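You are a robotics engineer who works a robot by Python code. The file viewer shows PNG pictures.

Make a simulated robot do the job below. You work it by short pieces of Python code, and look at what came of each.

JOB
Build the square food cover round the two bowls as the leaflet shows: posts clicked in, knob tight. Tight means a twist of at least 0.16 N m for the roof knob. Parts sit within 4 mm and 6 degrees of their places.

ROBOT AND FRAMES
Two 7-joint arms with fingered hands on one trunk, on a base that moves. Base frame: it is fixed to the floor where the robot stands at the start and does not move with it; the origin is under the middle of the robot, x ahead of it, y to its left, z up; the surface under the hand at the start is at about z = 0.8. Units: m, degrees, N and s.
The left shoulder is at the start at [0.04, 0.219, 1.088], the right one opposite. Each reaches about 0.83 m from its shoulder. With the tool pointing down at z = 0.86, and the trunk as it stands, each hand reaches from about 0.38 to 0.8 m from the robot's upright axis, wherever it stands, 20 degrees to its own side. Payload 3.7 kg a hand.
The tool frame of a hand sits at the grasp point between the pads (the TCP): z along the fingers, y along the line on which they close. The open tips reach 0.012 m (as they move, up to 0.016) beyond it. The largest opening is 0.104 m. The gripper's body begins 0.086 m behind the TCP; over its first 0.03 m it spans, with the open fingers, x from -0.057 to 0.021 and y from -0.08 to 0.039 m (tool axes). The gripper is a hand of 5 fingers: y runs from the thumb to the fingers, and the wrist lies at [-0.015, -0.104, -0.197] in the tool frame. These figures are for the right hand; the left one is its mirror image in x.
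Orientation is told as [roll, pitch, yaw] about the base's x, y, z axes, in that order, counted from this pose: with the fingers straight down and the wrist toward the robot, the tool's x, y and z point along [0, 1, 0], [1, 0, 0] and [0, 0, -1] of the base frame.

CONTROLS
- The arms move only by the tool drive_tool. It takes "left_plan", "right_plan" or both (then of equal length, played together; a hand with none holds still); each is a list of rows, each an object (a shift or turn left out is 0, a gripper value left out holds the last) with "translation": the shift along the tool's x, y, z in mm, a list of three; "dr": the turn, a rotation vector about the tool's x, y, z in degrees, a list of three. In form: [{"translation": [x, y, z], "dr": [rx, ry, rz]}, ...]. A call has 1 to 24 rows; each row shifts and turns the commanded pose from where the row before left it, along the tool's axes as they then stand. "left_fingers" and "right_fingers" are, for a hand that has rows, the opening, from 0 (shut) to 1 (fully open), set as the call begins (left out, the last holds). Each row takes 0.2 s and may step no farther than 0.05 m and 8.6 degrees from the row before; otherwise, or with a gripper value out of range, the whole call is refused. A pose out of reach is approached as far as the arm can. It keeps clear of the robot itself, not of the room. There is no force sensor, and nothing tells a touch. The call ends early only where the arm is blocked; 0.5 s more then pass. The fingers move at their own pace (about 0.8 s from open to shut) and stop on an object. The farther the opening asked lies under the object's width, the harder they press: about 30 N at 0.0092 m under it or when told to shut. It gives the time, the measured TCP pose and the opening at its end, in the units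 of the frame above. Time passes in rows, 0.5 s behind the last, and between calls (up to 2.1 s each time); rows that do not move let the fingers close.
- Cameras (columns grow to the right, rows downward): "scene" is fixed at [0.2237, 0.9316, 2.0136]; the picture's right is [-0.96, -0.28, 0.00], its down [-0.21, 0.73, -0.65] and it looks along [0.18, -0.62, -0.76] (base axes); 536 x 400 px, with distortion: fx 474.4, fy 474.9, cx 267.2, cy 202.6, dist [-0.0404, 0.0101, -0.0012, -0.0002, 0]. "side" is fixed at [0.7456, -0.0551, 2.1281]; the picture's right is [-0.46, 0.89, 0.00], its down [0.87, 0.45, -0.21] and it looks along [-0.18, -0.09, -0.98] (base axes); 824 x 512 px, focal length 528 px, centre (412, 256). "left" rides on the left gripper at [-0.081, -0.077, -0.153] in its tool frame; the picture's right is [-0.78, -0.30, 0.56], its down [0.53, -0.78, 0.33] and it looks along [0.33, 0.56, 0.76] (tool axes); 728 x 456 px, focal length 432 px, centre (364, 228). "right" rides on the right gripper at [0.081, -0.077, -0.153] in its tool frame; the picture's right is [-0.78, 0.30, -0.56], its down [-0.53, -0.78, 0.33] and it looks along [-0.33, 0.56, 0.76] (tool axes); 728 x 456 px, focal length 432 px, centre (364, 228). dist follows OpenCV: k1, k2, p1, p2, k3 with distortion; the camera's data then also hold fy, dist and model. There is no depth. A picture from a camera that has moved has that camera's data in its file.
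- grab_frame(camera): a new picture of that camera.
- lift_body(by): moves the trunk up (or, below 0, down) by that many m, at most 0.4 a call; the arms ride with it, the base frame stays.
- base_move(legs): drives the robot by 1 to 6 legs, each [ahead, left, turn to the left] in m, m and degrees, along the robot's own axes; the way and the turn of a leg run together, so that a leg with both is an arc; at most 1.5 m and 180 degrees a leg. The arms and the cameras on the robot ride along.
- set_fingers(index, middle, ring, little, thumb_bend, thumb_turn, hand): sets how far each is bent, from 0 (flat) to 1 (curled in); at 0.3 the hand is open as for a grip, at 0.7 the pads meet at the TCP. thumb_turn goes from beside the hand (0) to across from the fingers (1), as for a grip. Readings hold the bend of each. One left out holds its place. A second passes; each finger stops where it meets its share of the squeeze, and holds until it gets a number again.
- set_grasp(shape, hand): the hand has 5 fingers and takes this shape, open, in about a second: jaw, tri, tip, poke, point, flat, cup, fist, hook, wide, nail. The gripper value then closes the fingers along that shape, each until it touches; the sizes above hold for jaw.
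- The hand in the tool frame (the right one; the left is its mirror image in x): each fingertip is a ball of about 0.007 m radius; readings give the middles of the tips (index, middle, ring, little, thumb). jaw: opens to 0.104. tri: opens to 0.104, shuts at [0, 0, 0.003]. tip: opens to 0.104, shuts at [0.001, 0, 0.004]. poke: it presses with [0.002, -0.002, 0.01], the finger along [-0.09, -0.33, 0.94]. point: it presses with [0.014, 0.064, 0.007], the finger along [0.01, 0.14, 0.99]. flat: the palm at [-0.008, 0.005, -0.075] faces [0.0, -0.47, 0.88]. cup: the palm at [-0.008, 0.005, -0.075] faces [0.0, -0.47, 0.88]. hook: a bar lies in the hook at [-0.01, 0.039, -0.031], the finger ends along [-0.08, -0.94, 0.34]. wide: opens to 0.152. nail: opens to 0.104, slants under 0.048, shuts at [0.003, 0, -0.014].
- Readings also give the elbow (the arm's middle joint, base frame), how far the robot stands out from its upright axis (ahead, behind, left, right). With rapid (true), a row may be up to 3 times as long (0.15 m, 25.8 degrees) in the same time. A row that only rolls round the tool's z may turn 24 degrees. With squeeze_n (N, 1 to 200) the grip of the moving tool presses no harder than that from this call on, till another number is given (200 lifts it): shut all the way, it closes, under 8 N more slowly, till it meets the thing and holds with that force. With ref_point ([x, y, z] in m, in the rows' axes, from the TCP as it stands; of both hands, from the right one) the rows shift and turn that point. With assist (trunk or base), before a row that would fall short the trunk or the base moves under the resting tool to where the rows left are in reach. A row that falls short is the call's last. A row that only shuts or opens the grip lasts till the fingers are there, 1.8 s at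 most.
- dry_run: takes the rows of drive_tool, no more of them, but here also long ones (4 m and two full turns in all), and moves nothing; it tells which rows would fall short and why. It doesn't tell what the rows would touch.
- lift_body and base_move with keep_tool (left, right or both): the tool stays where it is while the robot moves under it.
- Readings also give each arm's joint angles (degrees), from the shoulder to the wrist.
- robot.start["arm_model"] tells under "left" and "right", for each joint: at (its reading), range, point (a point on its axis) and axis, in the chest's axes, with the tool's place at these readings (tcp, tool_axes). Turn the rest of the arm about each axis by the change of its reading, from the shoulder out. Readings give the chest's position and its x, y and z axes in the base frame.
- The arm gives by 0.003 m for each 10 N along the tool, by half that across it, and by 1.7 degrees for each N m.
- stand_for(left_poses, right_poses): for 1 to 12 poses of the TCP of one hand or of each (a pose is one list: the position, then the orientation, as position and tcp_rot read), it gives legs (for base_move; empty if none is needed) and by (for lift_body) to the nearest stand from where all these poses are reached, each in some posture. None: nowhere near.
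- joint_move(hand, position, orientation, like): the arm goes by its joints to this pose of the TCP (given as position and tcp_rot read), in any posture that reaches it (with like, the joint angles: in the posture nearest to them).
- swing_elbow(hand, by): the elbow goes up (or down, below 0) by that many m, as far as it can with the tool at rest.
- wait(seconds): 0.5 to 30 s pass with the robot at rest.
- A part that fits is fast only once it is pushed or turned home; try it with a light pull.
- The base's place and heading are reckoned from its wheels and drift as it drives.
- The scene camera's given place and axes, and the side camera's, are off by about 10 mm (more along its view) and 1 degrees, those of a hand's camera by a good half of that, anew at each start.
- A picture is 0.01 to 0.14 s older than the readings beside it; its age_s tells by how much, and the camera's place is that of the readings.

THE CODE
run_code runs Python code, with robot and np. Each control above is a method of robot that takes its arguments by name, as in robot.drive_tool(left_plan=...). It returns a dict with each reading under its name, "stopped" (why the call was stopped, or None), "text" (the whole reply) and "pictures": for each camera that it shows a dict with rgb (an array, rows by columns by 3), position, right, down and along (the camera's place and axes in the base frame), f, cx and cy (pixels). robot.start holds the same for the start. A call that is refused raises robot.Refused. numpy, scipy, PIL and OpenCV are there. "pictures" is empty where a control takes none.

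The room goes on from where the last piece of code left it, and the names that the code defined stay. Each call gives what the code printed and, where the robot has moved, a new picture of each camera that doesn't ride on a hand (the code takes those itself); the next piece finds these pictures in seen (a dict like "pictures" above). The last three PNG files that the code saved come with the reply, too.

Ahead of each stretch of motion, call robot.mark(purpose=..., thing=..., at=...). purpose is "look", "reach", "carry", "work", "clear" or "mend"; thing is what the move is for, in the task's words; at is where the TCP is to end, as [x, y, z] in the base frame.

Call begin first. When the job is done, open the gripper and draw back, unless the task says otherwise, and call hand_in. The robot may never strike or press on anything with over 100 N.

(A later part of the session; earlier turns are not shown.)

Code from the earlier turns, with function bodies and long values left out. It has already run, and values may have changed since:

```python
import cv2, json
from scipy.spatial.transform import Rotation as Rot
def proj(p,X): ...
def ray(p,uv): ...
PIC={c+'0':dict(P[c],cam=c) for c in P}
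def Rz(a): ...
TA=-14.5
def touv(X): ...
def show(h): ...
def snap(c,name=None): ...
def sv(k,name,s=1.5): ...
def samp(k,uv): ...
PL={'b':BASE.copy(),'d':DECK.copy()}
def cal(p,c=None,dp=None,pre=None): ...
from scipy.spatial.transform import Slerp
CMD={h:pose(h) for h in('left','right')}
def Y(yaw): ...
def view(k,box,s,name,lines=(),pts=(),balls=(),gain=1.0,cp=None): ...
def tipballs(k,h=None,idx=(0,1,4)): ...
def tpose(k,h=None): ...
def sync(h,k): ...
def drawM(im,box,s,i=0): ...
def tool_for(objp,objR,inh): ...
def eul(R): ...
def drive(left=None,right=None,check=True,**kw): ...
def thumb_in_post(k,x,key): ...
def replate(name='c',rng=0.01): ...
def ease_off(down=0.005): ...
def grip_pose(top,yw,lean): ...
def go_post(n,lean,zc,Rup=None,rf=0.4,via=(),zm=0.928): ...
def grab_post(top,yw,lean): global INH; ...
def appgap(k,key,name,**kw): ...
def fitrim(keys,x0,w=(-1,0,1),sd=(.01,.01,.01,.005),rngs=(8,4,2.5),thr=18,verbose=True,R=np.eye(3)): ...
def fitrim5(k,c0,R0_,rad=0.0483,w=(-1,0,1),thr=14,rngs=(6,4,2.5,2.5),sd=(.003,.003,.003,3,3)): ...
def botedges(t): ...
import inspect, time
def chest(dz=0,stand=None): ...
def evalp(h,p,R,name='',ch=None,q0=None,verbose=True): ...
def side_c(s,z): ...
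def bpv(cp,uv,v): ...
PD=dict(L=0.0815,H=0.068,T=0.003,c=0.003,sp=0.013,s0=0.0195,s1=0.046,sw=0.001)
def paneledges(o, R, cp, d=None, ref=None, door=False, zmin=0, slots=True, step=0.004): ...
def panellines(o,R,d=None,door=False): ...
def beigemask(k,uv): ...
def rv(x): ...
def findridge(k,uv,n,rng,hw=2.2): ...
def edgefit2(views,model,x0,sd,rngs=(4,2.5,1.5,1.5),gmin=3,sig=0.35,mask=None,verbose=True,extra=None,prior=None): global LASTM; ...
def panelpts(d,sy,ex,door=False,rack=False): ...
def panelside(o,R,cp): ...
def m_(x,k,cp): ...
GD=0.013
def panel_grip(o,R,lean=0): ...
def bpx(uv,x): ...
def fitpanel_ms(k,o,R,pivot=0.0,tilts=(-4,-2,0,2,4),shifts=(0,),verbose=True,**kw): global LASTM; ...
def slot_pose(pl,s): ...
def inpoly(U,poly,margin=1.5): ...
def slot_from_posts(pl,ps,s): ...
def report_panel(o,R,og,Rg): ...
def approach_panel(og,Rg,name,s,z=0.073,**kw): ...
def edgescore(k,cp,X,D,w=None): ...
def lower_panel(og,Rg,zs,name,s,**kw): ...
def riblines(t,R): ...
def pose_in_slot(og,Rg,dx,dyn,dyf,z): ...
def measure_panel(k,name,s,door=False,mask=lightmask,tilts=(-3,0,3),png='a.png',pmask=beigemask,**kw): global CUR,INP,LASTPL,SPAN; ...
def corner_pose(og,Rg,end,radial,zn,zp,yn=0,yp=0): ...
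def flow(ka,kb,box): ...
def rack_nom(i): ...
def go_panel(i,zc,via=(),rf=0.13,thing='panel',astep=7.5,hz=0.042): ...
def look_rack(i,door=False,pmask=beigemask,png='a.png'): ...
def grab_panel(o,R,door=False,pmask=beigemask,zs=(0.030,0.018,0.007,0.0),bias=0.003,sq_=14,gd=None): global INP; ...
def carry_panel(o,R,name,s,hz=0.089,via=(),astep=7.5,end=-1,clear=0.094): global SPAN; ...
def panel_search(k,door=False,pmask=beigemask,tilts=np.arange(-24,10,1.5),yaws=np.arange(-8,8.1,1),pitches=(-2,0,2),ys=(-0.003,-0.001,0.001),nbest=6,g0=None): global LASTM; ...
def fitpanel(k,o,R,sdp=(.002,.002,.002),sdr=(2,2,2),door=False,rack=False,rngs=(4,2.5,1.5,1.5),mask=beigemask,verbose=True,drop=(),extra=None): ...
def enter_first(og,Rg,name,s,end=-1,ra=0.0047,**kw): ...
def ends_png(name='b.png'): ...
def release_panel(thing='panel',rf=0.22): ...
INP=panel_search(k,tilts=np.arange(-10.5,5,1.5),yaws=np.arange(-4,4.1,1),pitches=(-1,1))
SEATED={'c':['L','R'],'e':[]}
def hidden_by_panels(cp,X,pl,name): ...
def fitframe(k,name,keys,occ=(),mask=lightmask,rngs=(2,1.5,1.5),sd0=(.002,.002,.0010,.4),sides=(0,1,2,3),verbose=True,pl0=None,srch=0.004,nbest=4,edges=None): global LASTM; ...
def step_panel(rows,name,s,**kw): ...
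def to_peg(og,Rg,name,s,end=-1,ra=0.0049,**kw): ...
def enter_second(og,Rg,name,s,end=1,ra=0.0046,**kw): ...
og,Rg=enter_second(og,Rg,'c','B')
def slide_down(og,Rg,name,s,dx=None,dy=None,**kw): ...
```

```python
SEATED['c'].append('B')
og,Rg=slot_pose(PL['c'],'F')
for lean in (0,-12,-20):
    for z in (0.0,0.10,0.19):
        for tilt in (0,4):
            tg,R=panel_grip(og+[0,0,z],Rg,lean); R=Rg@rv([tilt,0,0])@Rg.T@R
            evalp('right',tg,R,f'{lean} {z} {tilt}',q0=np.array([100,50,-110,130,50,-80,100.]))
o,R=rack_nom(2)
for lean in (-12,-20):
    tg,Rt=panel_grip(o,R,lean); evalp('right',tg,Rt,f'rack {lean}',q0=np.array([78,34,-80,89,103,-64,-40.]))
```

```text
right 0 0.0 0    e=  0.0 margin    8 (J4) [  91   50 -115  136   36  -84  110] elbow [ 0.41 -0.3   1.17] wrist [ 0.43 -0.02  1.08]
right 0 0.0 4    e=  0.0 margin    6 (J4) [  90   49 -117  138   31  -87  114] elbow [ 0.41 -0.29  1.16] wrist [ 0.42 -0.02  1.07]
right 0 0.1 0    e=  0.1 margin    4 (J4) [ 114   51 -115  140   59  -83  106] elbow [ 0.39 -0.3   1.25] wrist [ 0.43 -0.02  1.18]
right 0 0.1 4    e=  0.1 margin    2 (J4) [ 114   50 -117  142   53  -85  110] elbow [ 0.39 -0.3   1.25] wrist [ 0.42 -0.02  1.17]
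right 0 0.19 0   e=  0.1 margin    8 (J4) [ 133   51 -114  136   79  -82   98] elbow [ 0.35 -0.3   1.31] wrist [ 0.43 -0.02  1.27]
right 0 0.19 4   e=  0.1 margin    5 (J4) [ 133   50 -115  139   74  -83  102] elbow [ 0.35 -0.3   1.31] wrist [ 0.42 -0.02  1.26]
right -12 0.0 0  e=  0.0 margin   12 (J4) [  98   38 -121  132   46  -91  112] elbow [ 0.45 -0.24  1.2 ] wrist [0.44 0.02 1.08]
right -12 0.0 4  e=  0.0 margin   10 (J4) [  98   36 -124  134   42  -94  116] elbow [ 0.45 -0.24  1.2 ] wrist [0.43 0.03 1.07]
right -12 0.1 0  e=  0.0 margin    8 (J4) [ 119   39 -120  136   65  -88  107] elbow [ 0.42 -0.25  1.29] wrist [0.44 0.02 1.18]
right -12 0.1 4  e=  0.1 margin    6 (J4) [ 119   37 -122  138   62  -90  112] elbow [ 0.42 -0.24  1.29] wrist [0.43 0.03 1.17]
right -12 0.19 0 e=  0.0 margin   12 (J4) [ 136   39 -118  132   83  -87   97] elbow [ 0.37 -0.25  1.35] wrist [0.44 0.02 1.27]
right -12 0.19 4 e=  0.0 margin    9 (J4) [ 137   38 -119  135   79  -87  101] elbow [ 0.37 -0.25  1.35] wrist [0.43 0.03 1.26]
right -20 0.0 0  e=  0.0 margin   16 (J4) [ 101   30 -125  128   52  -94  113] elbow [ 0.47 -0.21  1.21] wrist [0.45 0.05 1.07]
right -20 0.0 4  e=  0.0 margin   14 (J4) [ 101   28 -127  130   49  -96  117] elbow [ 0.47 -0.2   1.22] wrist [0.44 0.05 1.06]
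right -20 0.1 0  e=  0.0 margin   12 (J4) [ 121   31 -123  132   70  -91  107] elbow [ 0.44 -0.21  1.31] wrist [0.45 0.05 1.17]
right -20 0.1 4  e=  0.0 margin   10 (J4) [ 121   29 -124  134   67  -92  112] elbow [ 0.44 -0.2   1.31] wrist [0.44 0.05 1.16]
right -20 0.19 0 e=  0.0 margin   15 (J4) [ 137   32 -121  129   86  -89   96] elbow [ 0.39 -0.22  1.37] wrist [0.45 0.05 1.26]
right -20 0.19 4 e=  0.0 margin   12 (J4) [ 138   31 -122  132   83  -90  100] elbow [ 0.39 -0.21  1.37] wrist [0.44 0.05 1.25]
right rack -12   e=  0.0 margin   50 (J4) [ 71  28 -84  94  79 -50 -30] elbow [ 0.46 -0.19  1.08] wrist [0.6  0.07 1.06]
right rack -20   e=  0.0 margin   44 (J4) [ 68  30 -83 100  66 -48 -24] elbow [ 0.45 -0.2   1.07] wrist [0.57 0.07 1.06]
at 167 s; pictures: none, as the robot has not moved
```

```python
LEAN=0
_pg=panel_grip
def panel_grip(o,R,lean=None):
    lean=LEAN if lean is None else lean
    yw=eul(R)[2]; Rg=Rz(yw)@Rot.from_euler('y',lean,degrees=True).as_matrix()@Y(90)
    return o+R@[0,0,PD['H']-GD]-Rg@[0,0,0.003],Rg
k=release_panel(); view(k,(100,130,560,450),2.8,'b.png')
LEAN=-12; GD=0.014
go_panel(2,0.925,rf=0.13,thing='door')
k=snap('right'); kD3=k; show('right'); o,R=rack_nom(2)
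view(k,(100,130,520,430),3.2,'a.png',lines=panellines(o,R,door=True),balls=tipballs(k))
```

```text
right 2 rows; meas-cmd mm [-1.2  2.6 -0.8] deg [ 0.25  0.01 -0.03] gap 0.0252 elbow [ 0.425 -0.28   1.165]
right 17 rows; meas-cmd mm [ 0.8  0.8 -3.7] deg [0.03 0.1  0.05] gap 0.0138 elbow [ 0.481 -0.188  1.202]
right t 172.8 pos [0.6501 0.0067 0.9044] uv [0.6277 0.1693 0.9044] rpy [-11.9, 0.0, 75.0] gap 0.0138 
   q [97.5, 26.2, -112.5, 96.7, 101.1, -31.8, -28.8] elbow uv [ 0.4814 -0.1884  1.202 ] chest z 1.1684
   bend [0.65, 0.65, 0.95, 0.96, 0.65, 1.0] tips [[7.1, 14.2, 3.9], [-7.9, 14.9, 3.7], [-24.9, -7.0, -56.2], [-38.0, -7.2, -61.9], [-0.4, -13.5, 2.2]]
at 173 s; pictures: scene, side, b.png, a.png
```

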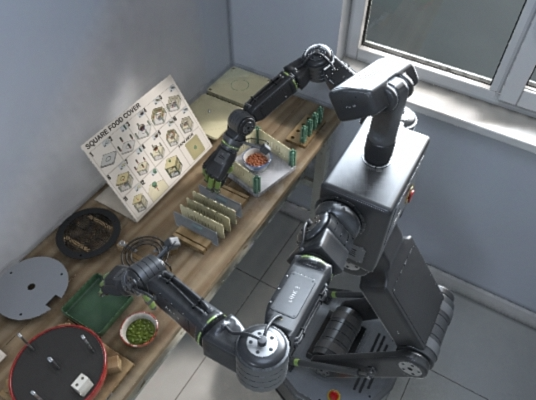

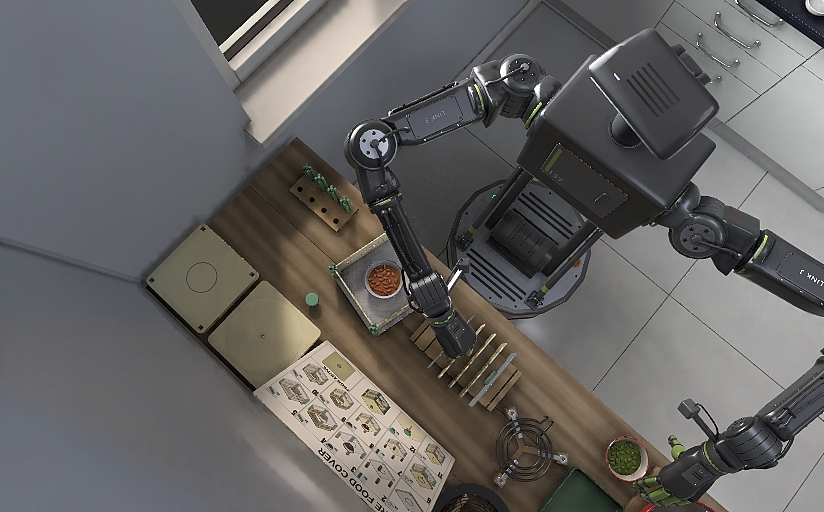

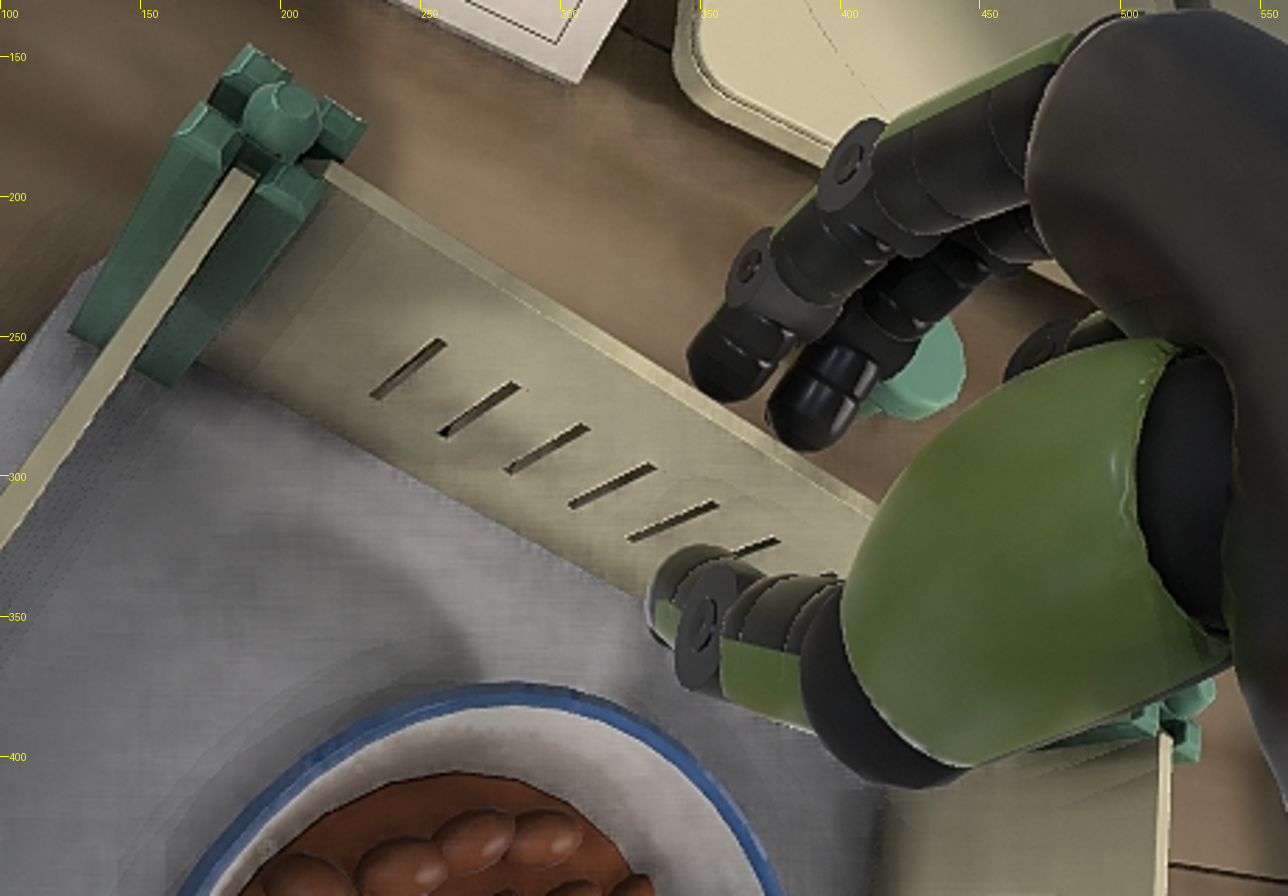

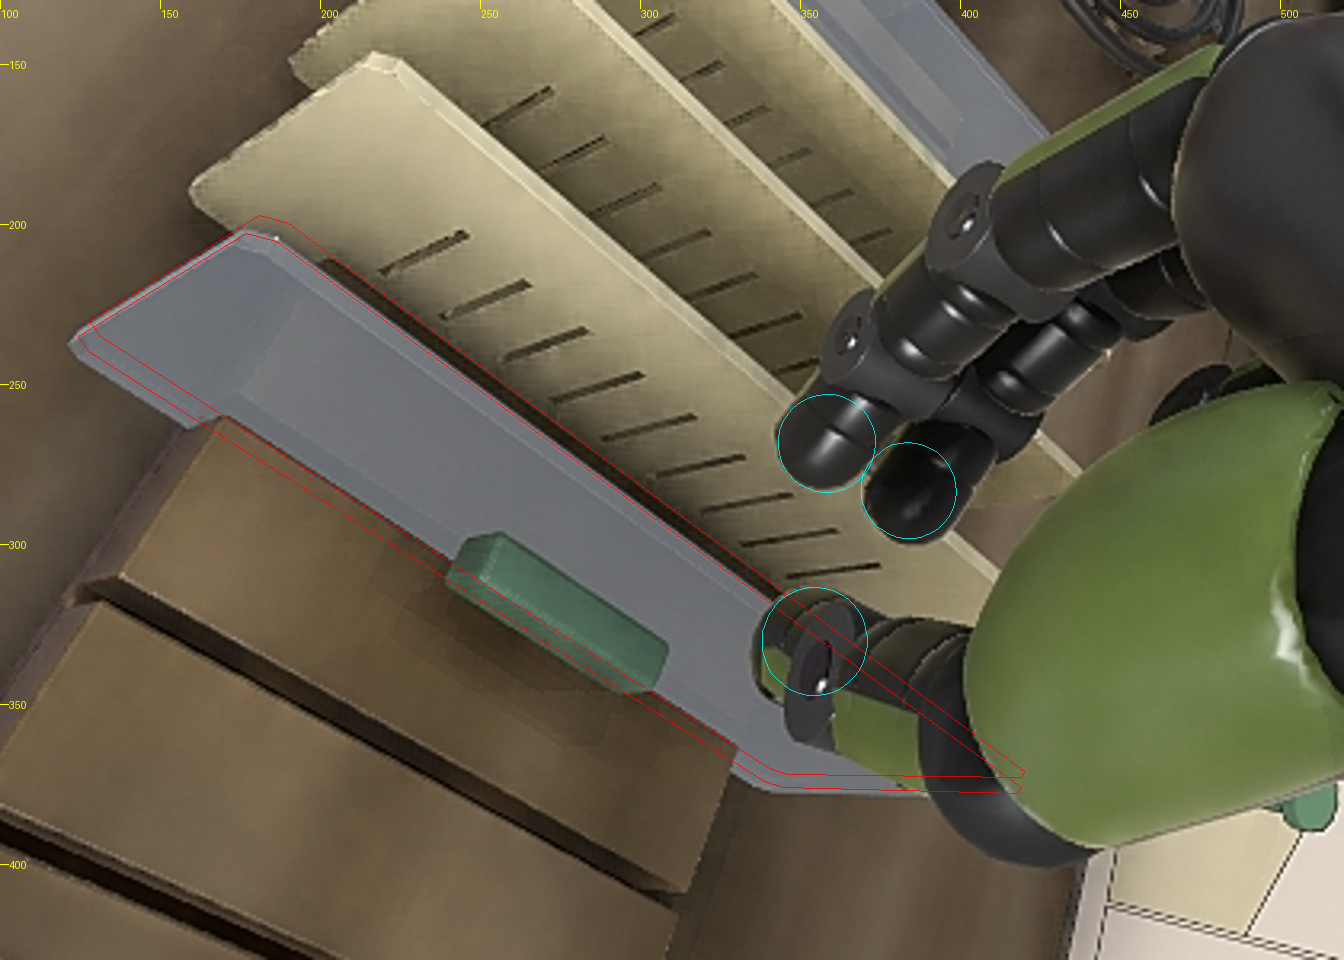

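```python
def doormask(k,uv):
    ok=np.zeros(len(uv),bool)
    for o in [(2.5,0),(-2.5,0),(0,2.5),(0,-2.5)]:
        V=samp(k,uv+o)+1e-3; r,g,b=V.T; ok|=(b>70)&(b/r>1.03)&(g/r<1.15)&(b>=g*0.99)
    return ok
o,R=rack_nom(2)
o,Rr=fitpanel_ms(kD3,o,R,tilts=(-2,0,2),shifts=(-0.003,-0.0015,0,0.0015),sdp=(.003,.002,.0008),sdr=(1.5,.3,1),rack=True,door=True,mask=doormask)
print(touv(o),eul(Rz(-TA)@Rr)); cp=cal(PIC[kD3])
box=(100,180,420,400); im=view(kD3,box,4.2,None,lines=panellines(o,Rr,door=True)); drawM(im,box,4.2).save('a.png')
def onplane(cp,uv,o,R,y):
    d=R.T@ray(cp,uv); a=R.T@(cp['position']-o); return ((a+d*(y-a[1])/d[1])*1000).round(1)
print('handle top at door face',onplane(cp,(256,296),o,Rr,-0.0015),onplane(cp,(309,332),o,Rr,-0.0015))
view(kD3,(225,280,325,360),10,'b.png')
```

```text
panel scores [43, 43, 59, 19, 64, 43, 43, 44, 31, 59, 59, 37] d [-0.2 -1.3 -2.1] [0.16 0.07 0.05]
[0.6275 0.169  0.8059] [ 0.16  0.07 -0.5 ]
handle top at door face [-18.9  -1.5  37.9] [20.1 -1.5 37.6]
at 173 s; pictures: a.png, b.png
```

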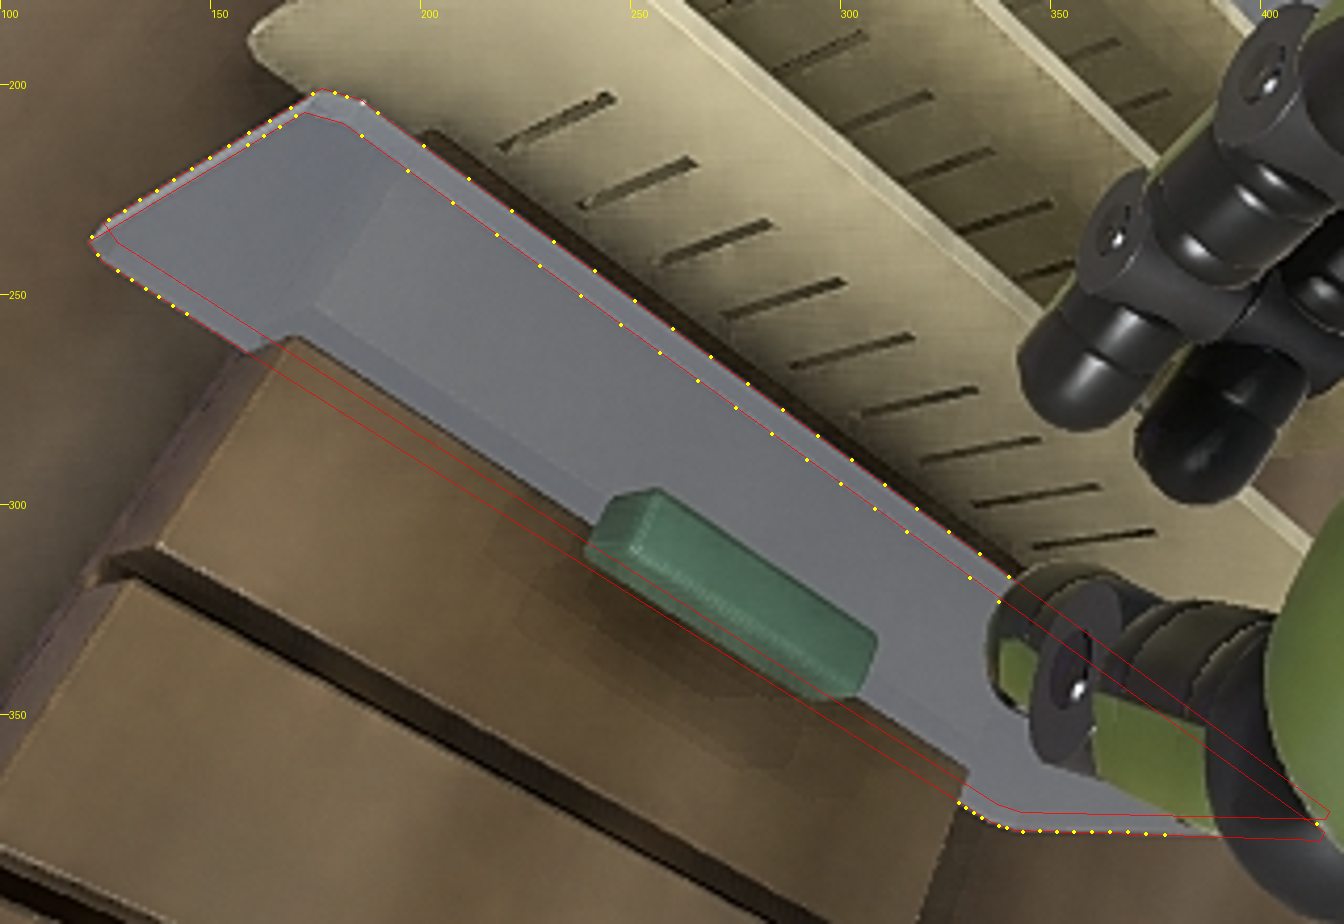

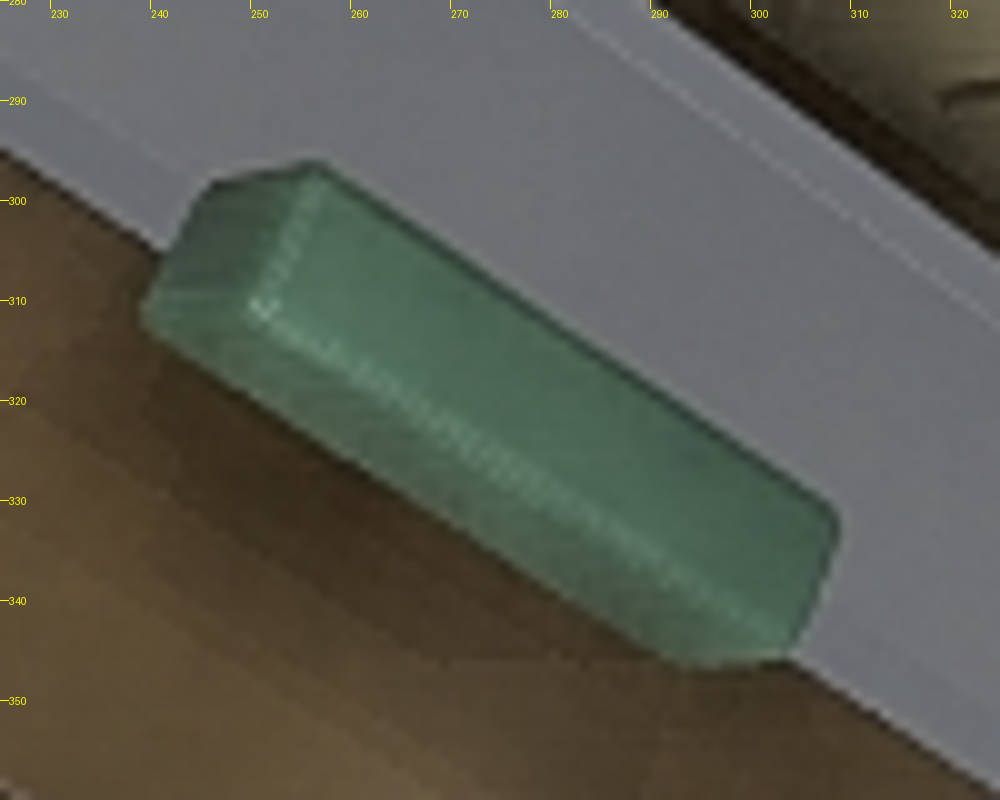

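```python
sync('right',kD3)
o,Rr=grab_panel(o,Rr,door=True,pmask=doormask,bias=0.002); show('right'); kD4=list(PIC)[-1]
```

```text
right 4 rows; meas-cmd mm [0.1 0.8 1.7] deg [ 0.22  0.04 -0.4 ] gap 0.0136 elbow [ 0.485 -0.183  1.179]
  panel scores [37, 29, 44, 29, 40, 44, 40, 29, 24, 31] d [-0.4  1.3  0.6] [ 0.43 -0.07  0.05]
  grip pt in tool [-0.1  2.7  1.7] bend [0.65, 0.68, 0.95, 0.96, 0.65, 1.0]
right 3 rows; meas-cmd mm [0.5 1.9 0.9] deg [-0.11 -0.02 -0.04] gap 0.0013 elbow [ 0.486 -0.181  1.176]
  panel scores [42, 14, 50, 27, 21, 26, 34, 24, 20, 31] d [ 1.6 -0.7  1.2] [-1.02  0.35 -0.21]
  held: grip pt in tool [-0.6 -1.2  1.7] [-0.44  0.35 -0.66] gap 0.0013
right t 175.2 pos [0.6496 0.0094 0.8649] uv [0.6266 0.1717 0.8649] rpy [-11.9, -0.1, 74.7] gap 0.0013 
   q [92.8, 24.4, -114.8, 94.2, 97.1, -27.7, -28.2] elbow uv [ 0.4856 -0.1814  1.1757] chest z 1.1719
   bend [0.7, 0.71, 0.97, 0.97, 0.69, 1.0] tips [[9.8, 4.8, 3.8], [-9.1, 4.9, 3.2], [-24.6, -7.8, -58.1], [-36.3, -7.4, -64.6], [-0.1, -7.4, 2.0]]
at 175 s; pictures: scene, side, b.png
```

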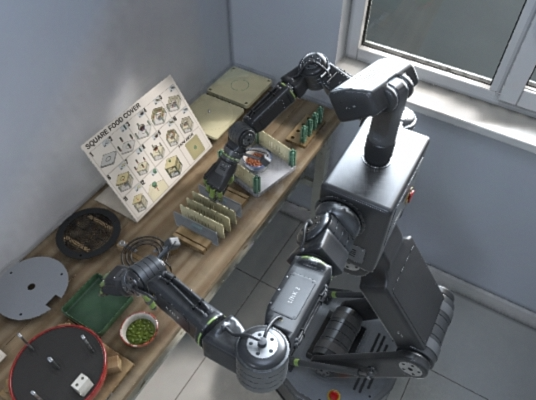

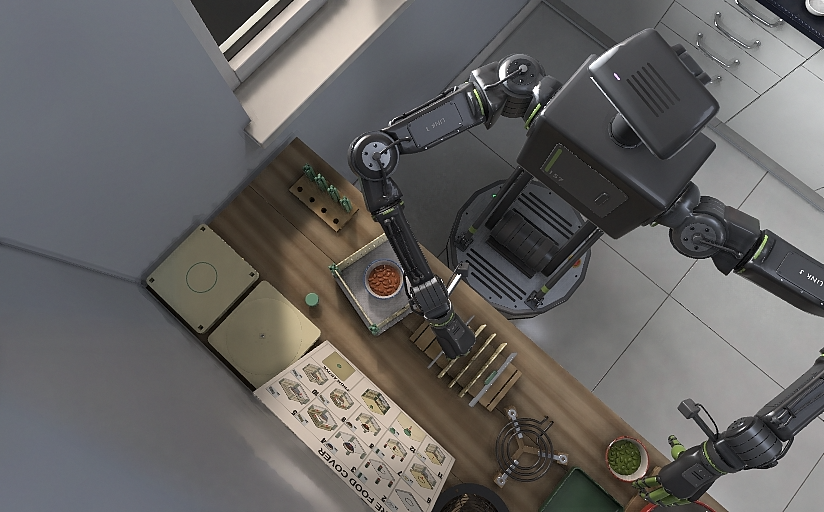

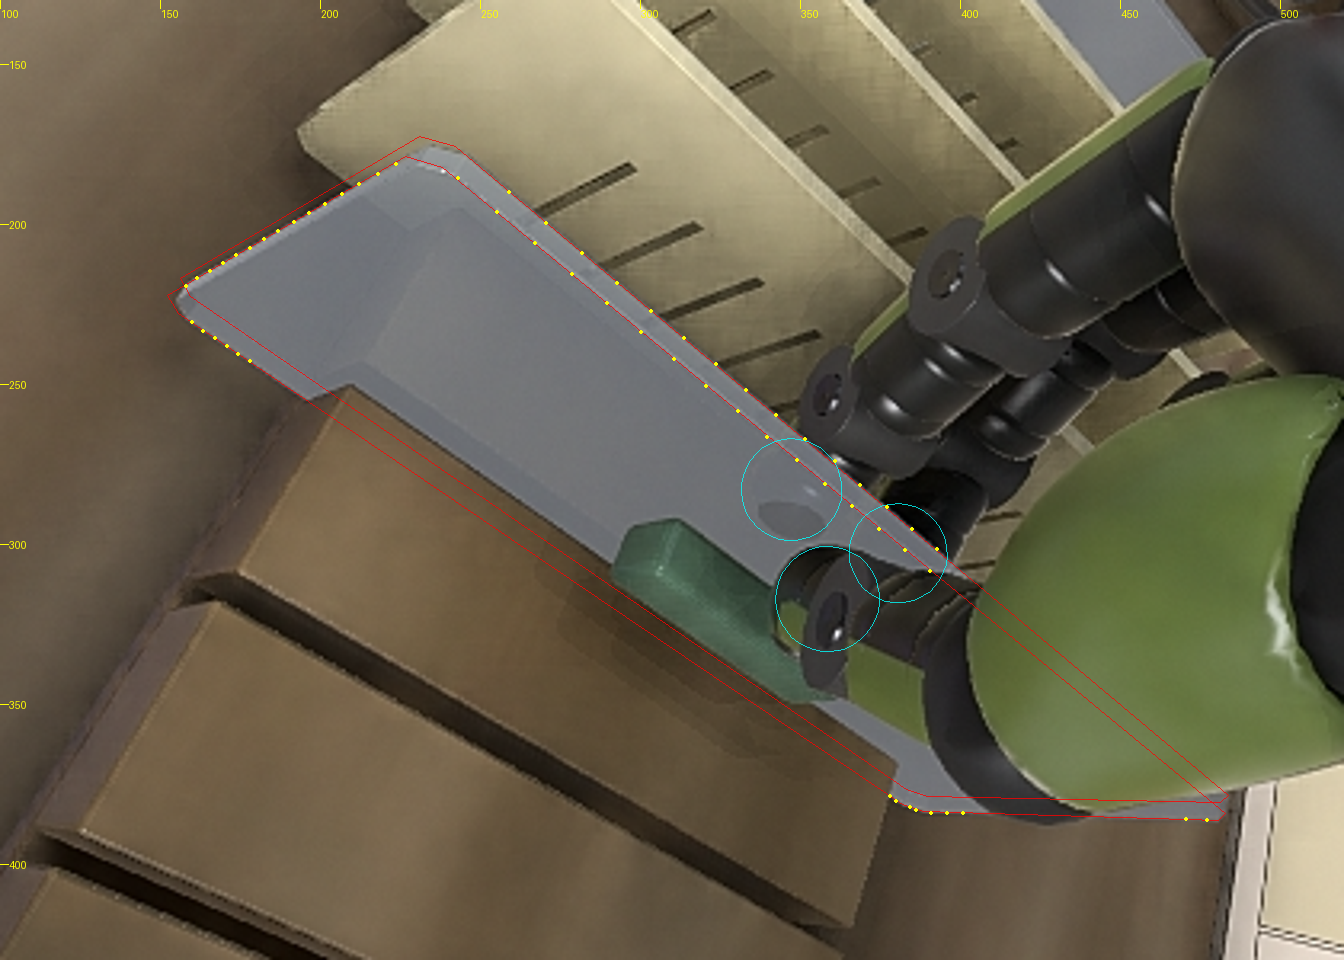

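```python
def panelpts(d,sy,ex,door=False,rack=False):
    L,H,T,c=d['L'],d['H'],d['T']/2,d['c']; A=[];D=[];tag=[]
    def seg(a,b,n,t):
        a=np.array(a,float);b=np.array(b,float)
        A.append(a+np.linspace(0,1,n)[:,None]*(b-a)); D.append(np.tile((b-a)/np.linalg.norm(b-a),(n,1))); tag.extend([t]*n)
    m=c+0.002
    seg((-L+m,sy*T,H),(L-m,sy*T,H),30,'top'); seg((-L+m,-sy*T,H),(L-m,-sy*T,H),30,'top2')
    if rack:
        for s in(-1,1): seg((s*0.068,sy*T,0),(s*(L-m),sy*T,0),6,'bot')
    else: seg((-L+m,sy*T,0),(L-m,sy*T,0),40,'bot')
    for s in (-1,1):
        y=-sy*T if s==ex else sy*T
        seg((s*L,y,m),(s*L,y,H-m),18,'end')
        seg((s*(L-0.35*c),sy*T,0.65*c),(s*(L-0.65*c),sy*T,0.35*c),2,'ch'); seg((s*(L-0.35*c),-sy*T,H-0.65*c),(s*(L-0.65*c),-sy*T,H-0.35*c),2,'ch')
    if not door:
        for i in range(-4,5): seg((i*d['sp'],sy*(T+d['so']),d['s0']+0.003),(i*d['sp'],sy*(T+d['so']),d['s1']-0.003),5,'slot')
    return np.vstack(A),np.vstack(D),np.array(tag)
def panelside(o,R,cp):
    cc=R.T@(cp['position']-o); return np.sign(cc[1]),(np.sign(cc[0]) if abs(cc[0])>PD['L'] else 0)
k=kD4
o,Rr=fitpanel_ms(k,o,Rr,tilts=(-2,0,2),shifts=(-0.001,0,0.001),sdp=(.003,.002,.002),sdr=(1.5,1,1),rack=True,door=True,mask=doormask,rngs=(4,2.5,1.5,1.5))
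p,Rt=tpose(k); INP=(Rt.T@(o-p),Rt.T@Rr); print('grip pt',(Rt.T@(o+Rr@[0,0,PD['H']-GD]-p)*1000).round(1),touv(o),eul(Rz(-TA)@Rr))
box=(130,150,510,410); im=view(k,box,3.6,None,lines=panellines(o,Rr,door=True)); drawM(im,box,3.6).save('a.png')
```

```text
panel scores [30, 22, 35, 56, 39, 58, 32, 44, 55] d [ 1.   0.2 -0.2] [0.04 0.22 0.16]
grip pt [-1.8 -1.1  2.2] [0.6297 0.1697 0.8075] [-0.4   0.57 -0.51]
at 175 s; pictures: a.png
```

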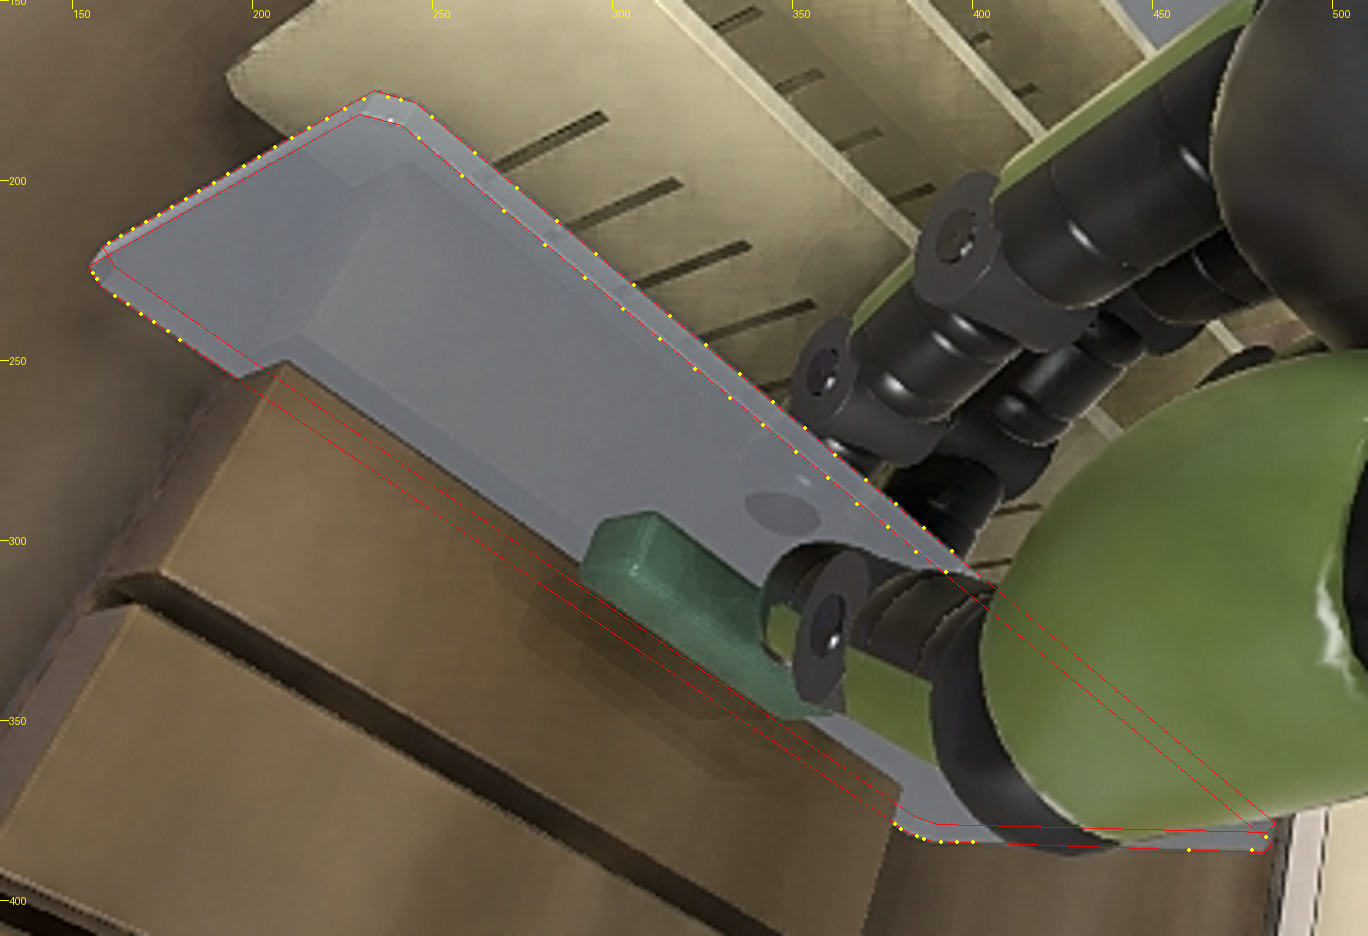

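```python
HD=np.array([0.0195,0.0095,0.0300,0.0385])
def handlepts(h):
    a,d,z0,z1=h; T=PD['T']/2; r=0.0018
    S=[((-a+r,-T,z1),(a-r,-T,z1),10),((-a,-T,z0+r),(-a,-T,z1-r),4),((-a,-T-r,z0),(-a,-T-d+r,z0),4),((-a+r,-T-d,z0),(a-r,-T-d,z0),10),((a,-T-d,z0+r),(a,-T-d,z1-r),3),((a,-T-r,z1),(a,-T-d+r,z1),3)]
    A=np.vstack([np.array(p)+np.linspace(0,1,n)[:,None]*(np.array(q)-p) for p,q,n in S]); D=np.vstack([np.tile((np.array(q)-p)/np.linalg.norm(np.array(q)-p),(n,1)) for p,q,n in S]); return A,D
def handmask(k,uv):
    ok=np.zeros(len(uv),int)
    for o_ in [(2,0),(-2,0),(0,2),(0,-2)]:
        V=samp(k,uv+o_); ok+=(V[:,1]>V[:,0]*1.15)&(V[:,2]>V[:,0]*1.0)&(V[:,1]>V[:,2])
    return ok>=1
o3,R3=fitpanel_ms(kD3,*rack_nom(2),tilts=(-2,0,2),shifts=(-0.003,-0.0015,0,0.0015),sdp=(.003,.002,.002),sdr=(1.5,.3,1),rack=True,door=True,mask=doormask); print(touv(o3))
PO={kD3:(o3,R3),kD4:(o,Rr)}
def mh(x,k,cp):
    A,D=handlepts(x); o_,R_=PO[k]; return o_+A@R_.T,D@R_.T,np.zeros(len(A),bool)
for ks_ in ([kD3],[kD4],[kD3,kD4]):
    HDn,cv,sc=edgefit2([(k_,cal(PIC[k_])) for k_ in ks_],mh,HD,[.002]*4,mask=handmask,rngs=(4,2.5,1.5)); print(HDn*1000,cv*1000)
HD=HDn
_pp=panelpts
def panelpts(d,sy,ex,door=False,rack=False):
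    A,D,tag=_pp(d,sy,ex,door,rack)
    if door and sy<0:
        A2,D2=handlepts(HD); A=np.vstack([A,A2]); D=np.vstack([D,D2]); tag=np.r_[tag.astype('U6'),['handle']*len(A2)]
    return A,D,tag
def fitpanel(k,o,R,sdp=(.002,.002,.002),sdr=(2,2,2),door=False,rack=False,rngs=(4,2.5,1.5,1.5),mask=beigemask,verbose=True,drop=(),extra=None):
    cp=cal(PIC[k]); A,D,tag=panelpts(PD,*panelside(o,R,cp),door=door,rack=rack); kp=~np.isin(tag,drop); A,D,tag=A[kp],D[kp],tag[kp]
    f=lambda x:(o+R@x[:3],R@rv(x[3:])); wt=np.where(tag=='slot',0.7 if rack else 0.35,np.where((tag=='top')|(tag=='handle'),0.6,1.0))
    def m(x,k,cp):
        o_,R_=f(x); return o_+A@R_.T,D@R_.T,tag=='slot'
    x,cv,sc=edgefit2([(k,cp)],m,np.zeros(6),list(sdp)+list(sdr),mask=lambda k,uv:np.where(tag=='handle',handmask(k,uv),mask(k,uv))*wt,rngs=rngs,verbose=verbose,extra=(lambda x:extra(*f(x))) if extra else None)
    if verbose: print('  panel d',(x[:3]*1000).round(1),x[3:].round(2),'sd',(cv[:3]*1000).round(2),cv[3:].round(2),'score',round(sc))
    return f(x)+(sc,)
sync('right',kD4)
k=carry_panel(o,Rr,'c','F'); show('right'); sv(k,'b.png',1.8)
p,Rt=tpose(k); view(k,(100,130,520,430),3.2,'a.png',lines=panellines(p+Rt@INP[0],Rt@INP[1],door=True))
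```

```text
panel scores [47, 47, 67, 3, 58, 47, 47, 21, 31, 67, 67, 45] d [-0.1 -1.1 -2.7] [0.07 0.07 0.01]
[0.6277 0.1692 0.8053]
  fit: n 34 used 18 inl 18 medres px 0.08
[20.1302  9.706  30.8642 38.7541] [0.1714 0.2141 0.4651 0.1545]
  fit: n 34 used 13 inl 13 medres px 0.07
[18.6616  9.1589 27.9921 38.9591] [0.1353 0.1936 0.2905 0.1537]
  fit: n 68 used 33 inl 32 medres px 0.12
[18.6936  9.2868 27.8442 38.8605] [0.1036 0.1751 0.263  0.1135]
right 19 rows; meas-cmd mm [-2.4  0.7  0.4] deg [ 0.09 -0.14  0.27] gap 0.0014 elbow [ 0.433 -0.236  1.283]
right t 179.3 pos [ 0.5136 -0.1583  0.9702] uv [ 0.5369 -0.0247  0.9702] rpy [-15.1, -0.5, -28.5] gap 0.0014 
   q [115.8, 35.8, -118.6, 134.6, 64.9, -92.3, 107.8] elbow uv [ 0.4327 -0.2362  1.2828] chest z 1.1707
   bend [0.7, 0.71, 1.0, 1.0, 0.69, 1.0] tips [[7.7, 5.3, 3.8], [-9.6, 4.9, 2.9], [-26.2, -4.3, -66.2], [-37.1, -5.7, -70.9], [0.7, -6.8, 1.5]]
at 179 s; pictures: scene, side, b.png, a.png
```

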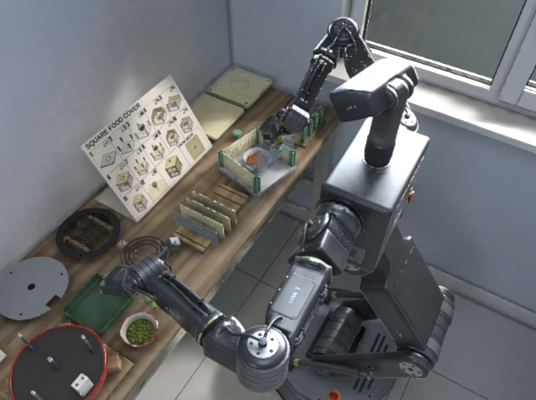

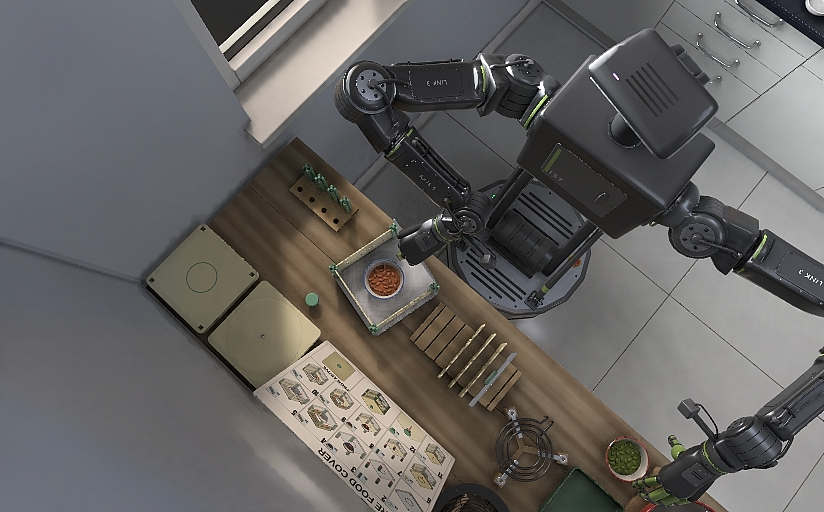

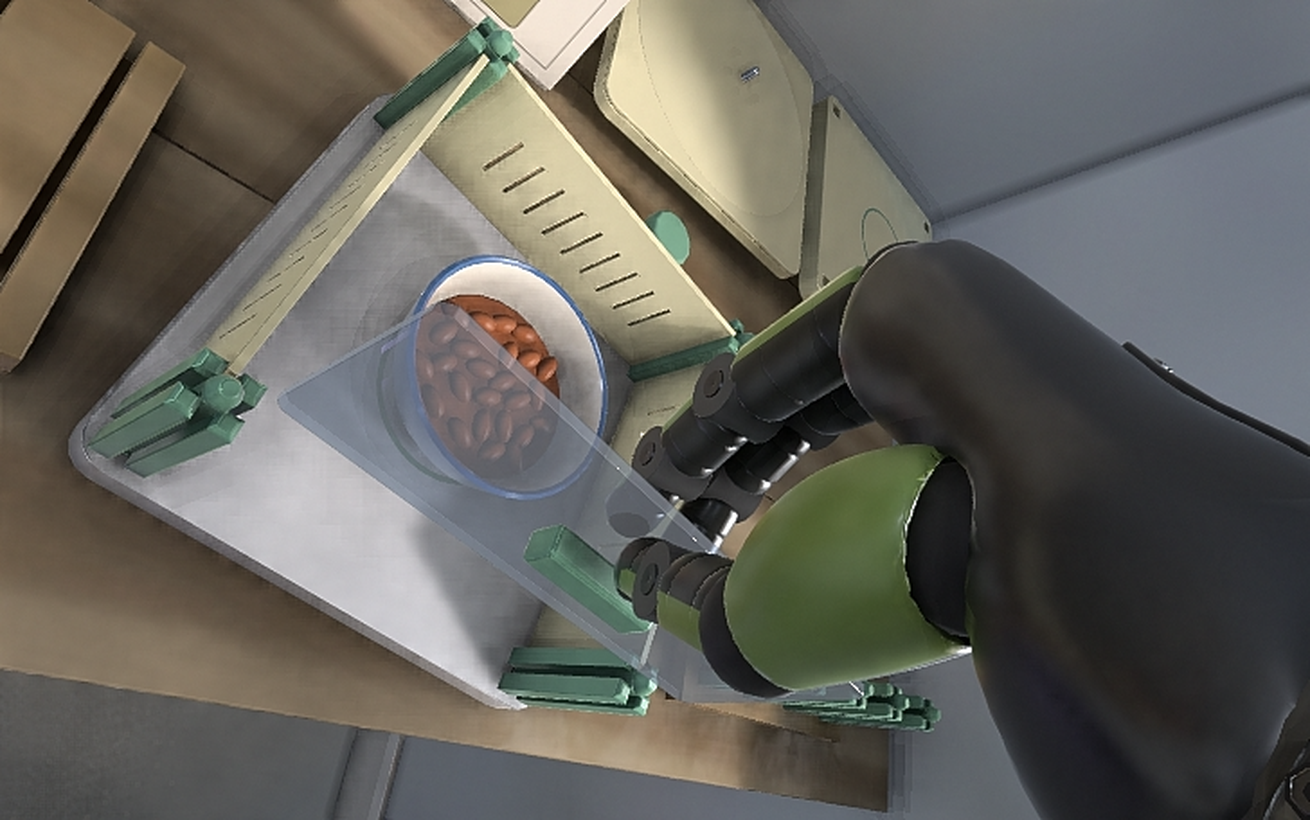

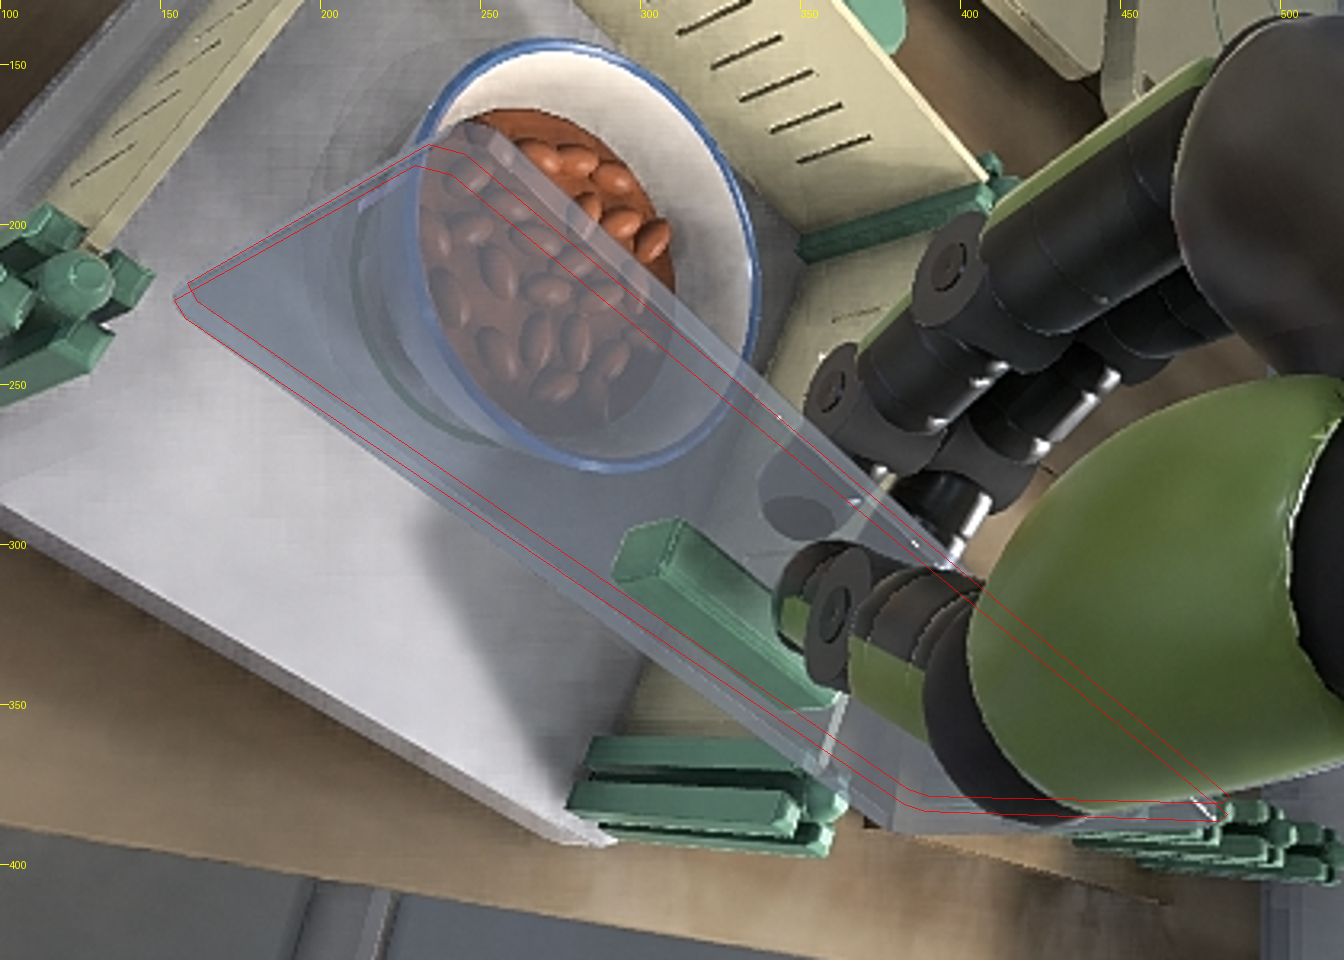

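```python
THUMB=np.array([(339,325),(343,303),(365,296),(403,307),(428,273),(480,246),(728,246),(728,456),(530,456),(527,367),(447,386),(430,390),(403,381),(388,362),(350,347)],np.float32)
def nothumb(k,uv): return np.array([cv2.pointPolygonTest(THUMB,(float(u),float(v)),False)<0 for u,v in uv])
def panel_search(k,door=False,pmask=beigemask,tilts=np.arange(-10.5,5,1.5),yaws=np.arange(-4,4.1,1),pitches=(-2,0,2),ys=(-0.003,-0.001,0.001),nbest=8,g0=None):
    global LASTM
    p,Rt=tpose(k); cp=cal(PIC[k]); R0_=Rt@(Rot.from_euler('y',LEAN,degrees=True).as_matrix()@Y(90)).T; g=np.array([-0.001,0,0.003]) if g0 is None else g0; pv=np.array([0,0,PD['H']-GD]); C=[]
    A,D,tag=panelpts(PD,*panelside(p+Rt@g-R0_@pv,R0_,cp),door=door); kp=(tag!='slot'); A,D=A[kp],D[kp]
    w0=nothumb(k,proj(cp,p+Rt@g-R0_@pv+A@R0_.T))
    for t in tilts:
        for yw in yaws:
            for ph in pitches:
                R=R0_@Rz(yw)@rv([0,ph,0])@rv([t,0,0])
                for y in ys:
                    o=p+Rt@(g+[0,y,0])-R@pv; X=o+A@R.T
                    C.append((edgescore(k,cp,X,D@R.T,w0 if door else pmask(k,proj(cp,X))),o,R,(t,yw,ph,y)))
    C.sort(key=lambda c:-c[0]); out=[]
    for c in C[:nbest]:
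        r=fitpanel(k,c[1],c[2],sdp=(.003,.003,.003),sdr=(3,3,3),door=door,mask=pmask,verbose=False,rngs=(5,3,2,1.5)); out.append(r+(LASTM,))
    b=max(out,key=lambda r:r[2]); LASTM=b[3]; o,R=b[:2]
    print('  search scores',[round(r[2]) for r in out],'in-hand rot',eul(R0_.T@R),'grip pt',(Rt.T@(o+R@pv-p)*1000).round(1))
    return (Rt.T@(o-p),Rt.T@R)
INP=panel_search(k,door=True,pmask=nothumb)
DK_=dict(door=True,pmask=nothumb)
src=inspect.getsource(measure_panel).replace('box=(100,150,520,440)','box=(80,140,520,430)').replace('3.2','3.1').replace('occ=[] if door else [np.vstack(panellines(o,R)[:2])]','occ=[np.vstack(panellines(o,R)[:2])]'); exec(src)
og,Rg=measure_panel(k,'c','F',tilts=(0,),**DK_)
```

```text
search scores [77, 91, 77, 82, 81, 71, 79, 92] in-hand rot [-4.3   2.03 -1.42] grip pt [-3.  -0.4  3. ]
  panel scores [92] d [-0. -0.  0.] [0.01 0.   0.  ]
  frame d [0.5 0.3 0.5] -0.19 tilt [-0.26  0.05] posts [ 0.2  0.5 -0.2  0.6  0.2  0.8] scores [281, 173, 168, 112]
  corners (radial,lateral,z): neg [ 6.9 -3.4 93.2] pos [ 2.8 -6.2 96.1] rot [-3.72 -1.03 -0.95] span 174.2
at 179 s; pictures: a.png
```

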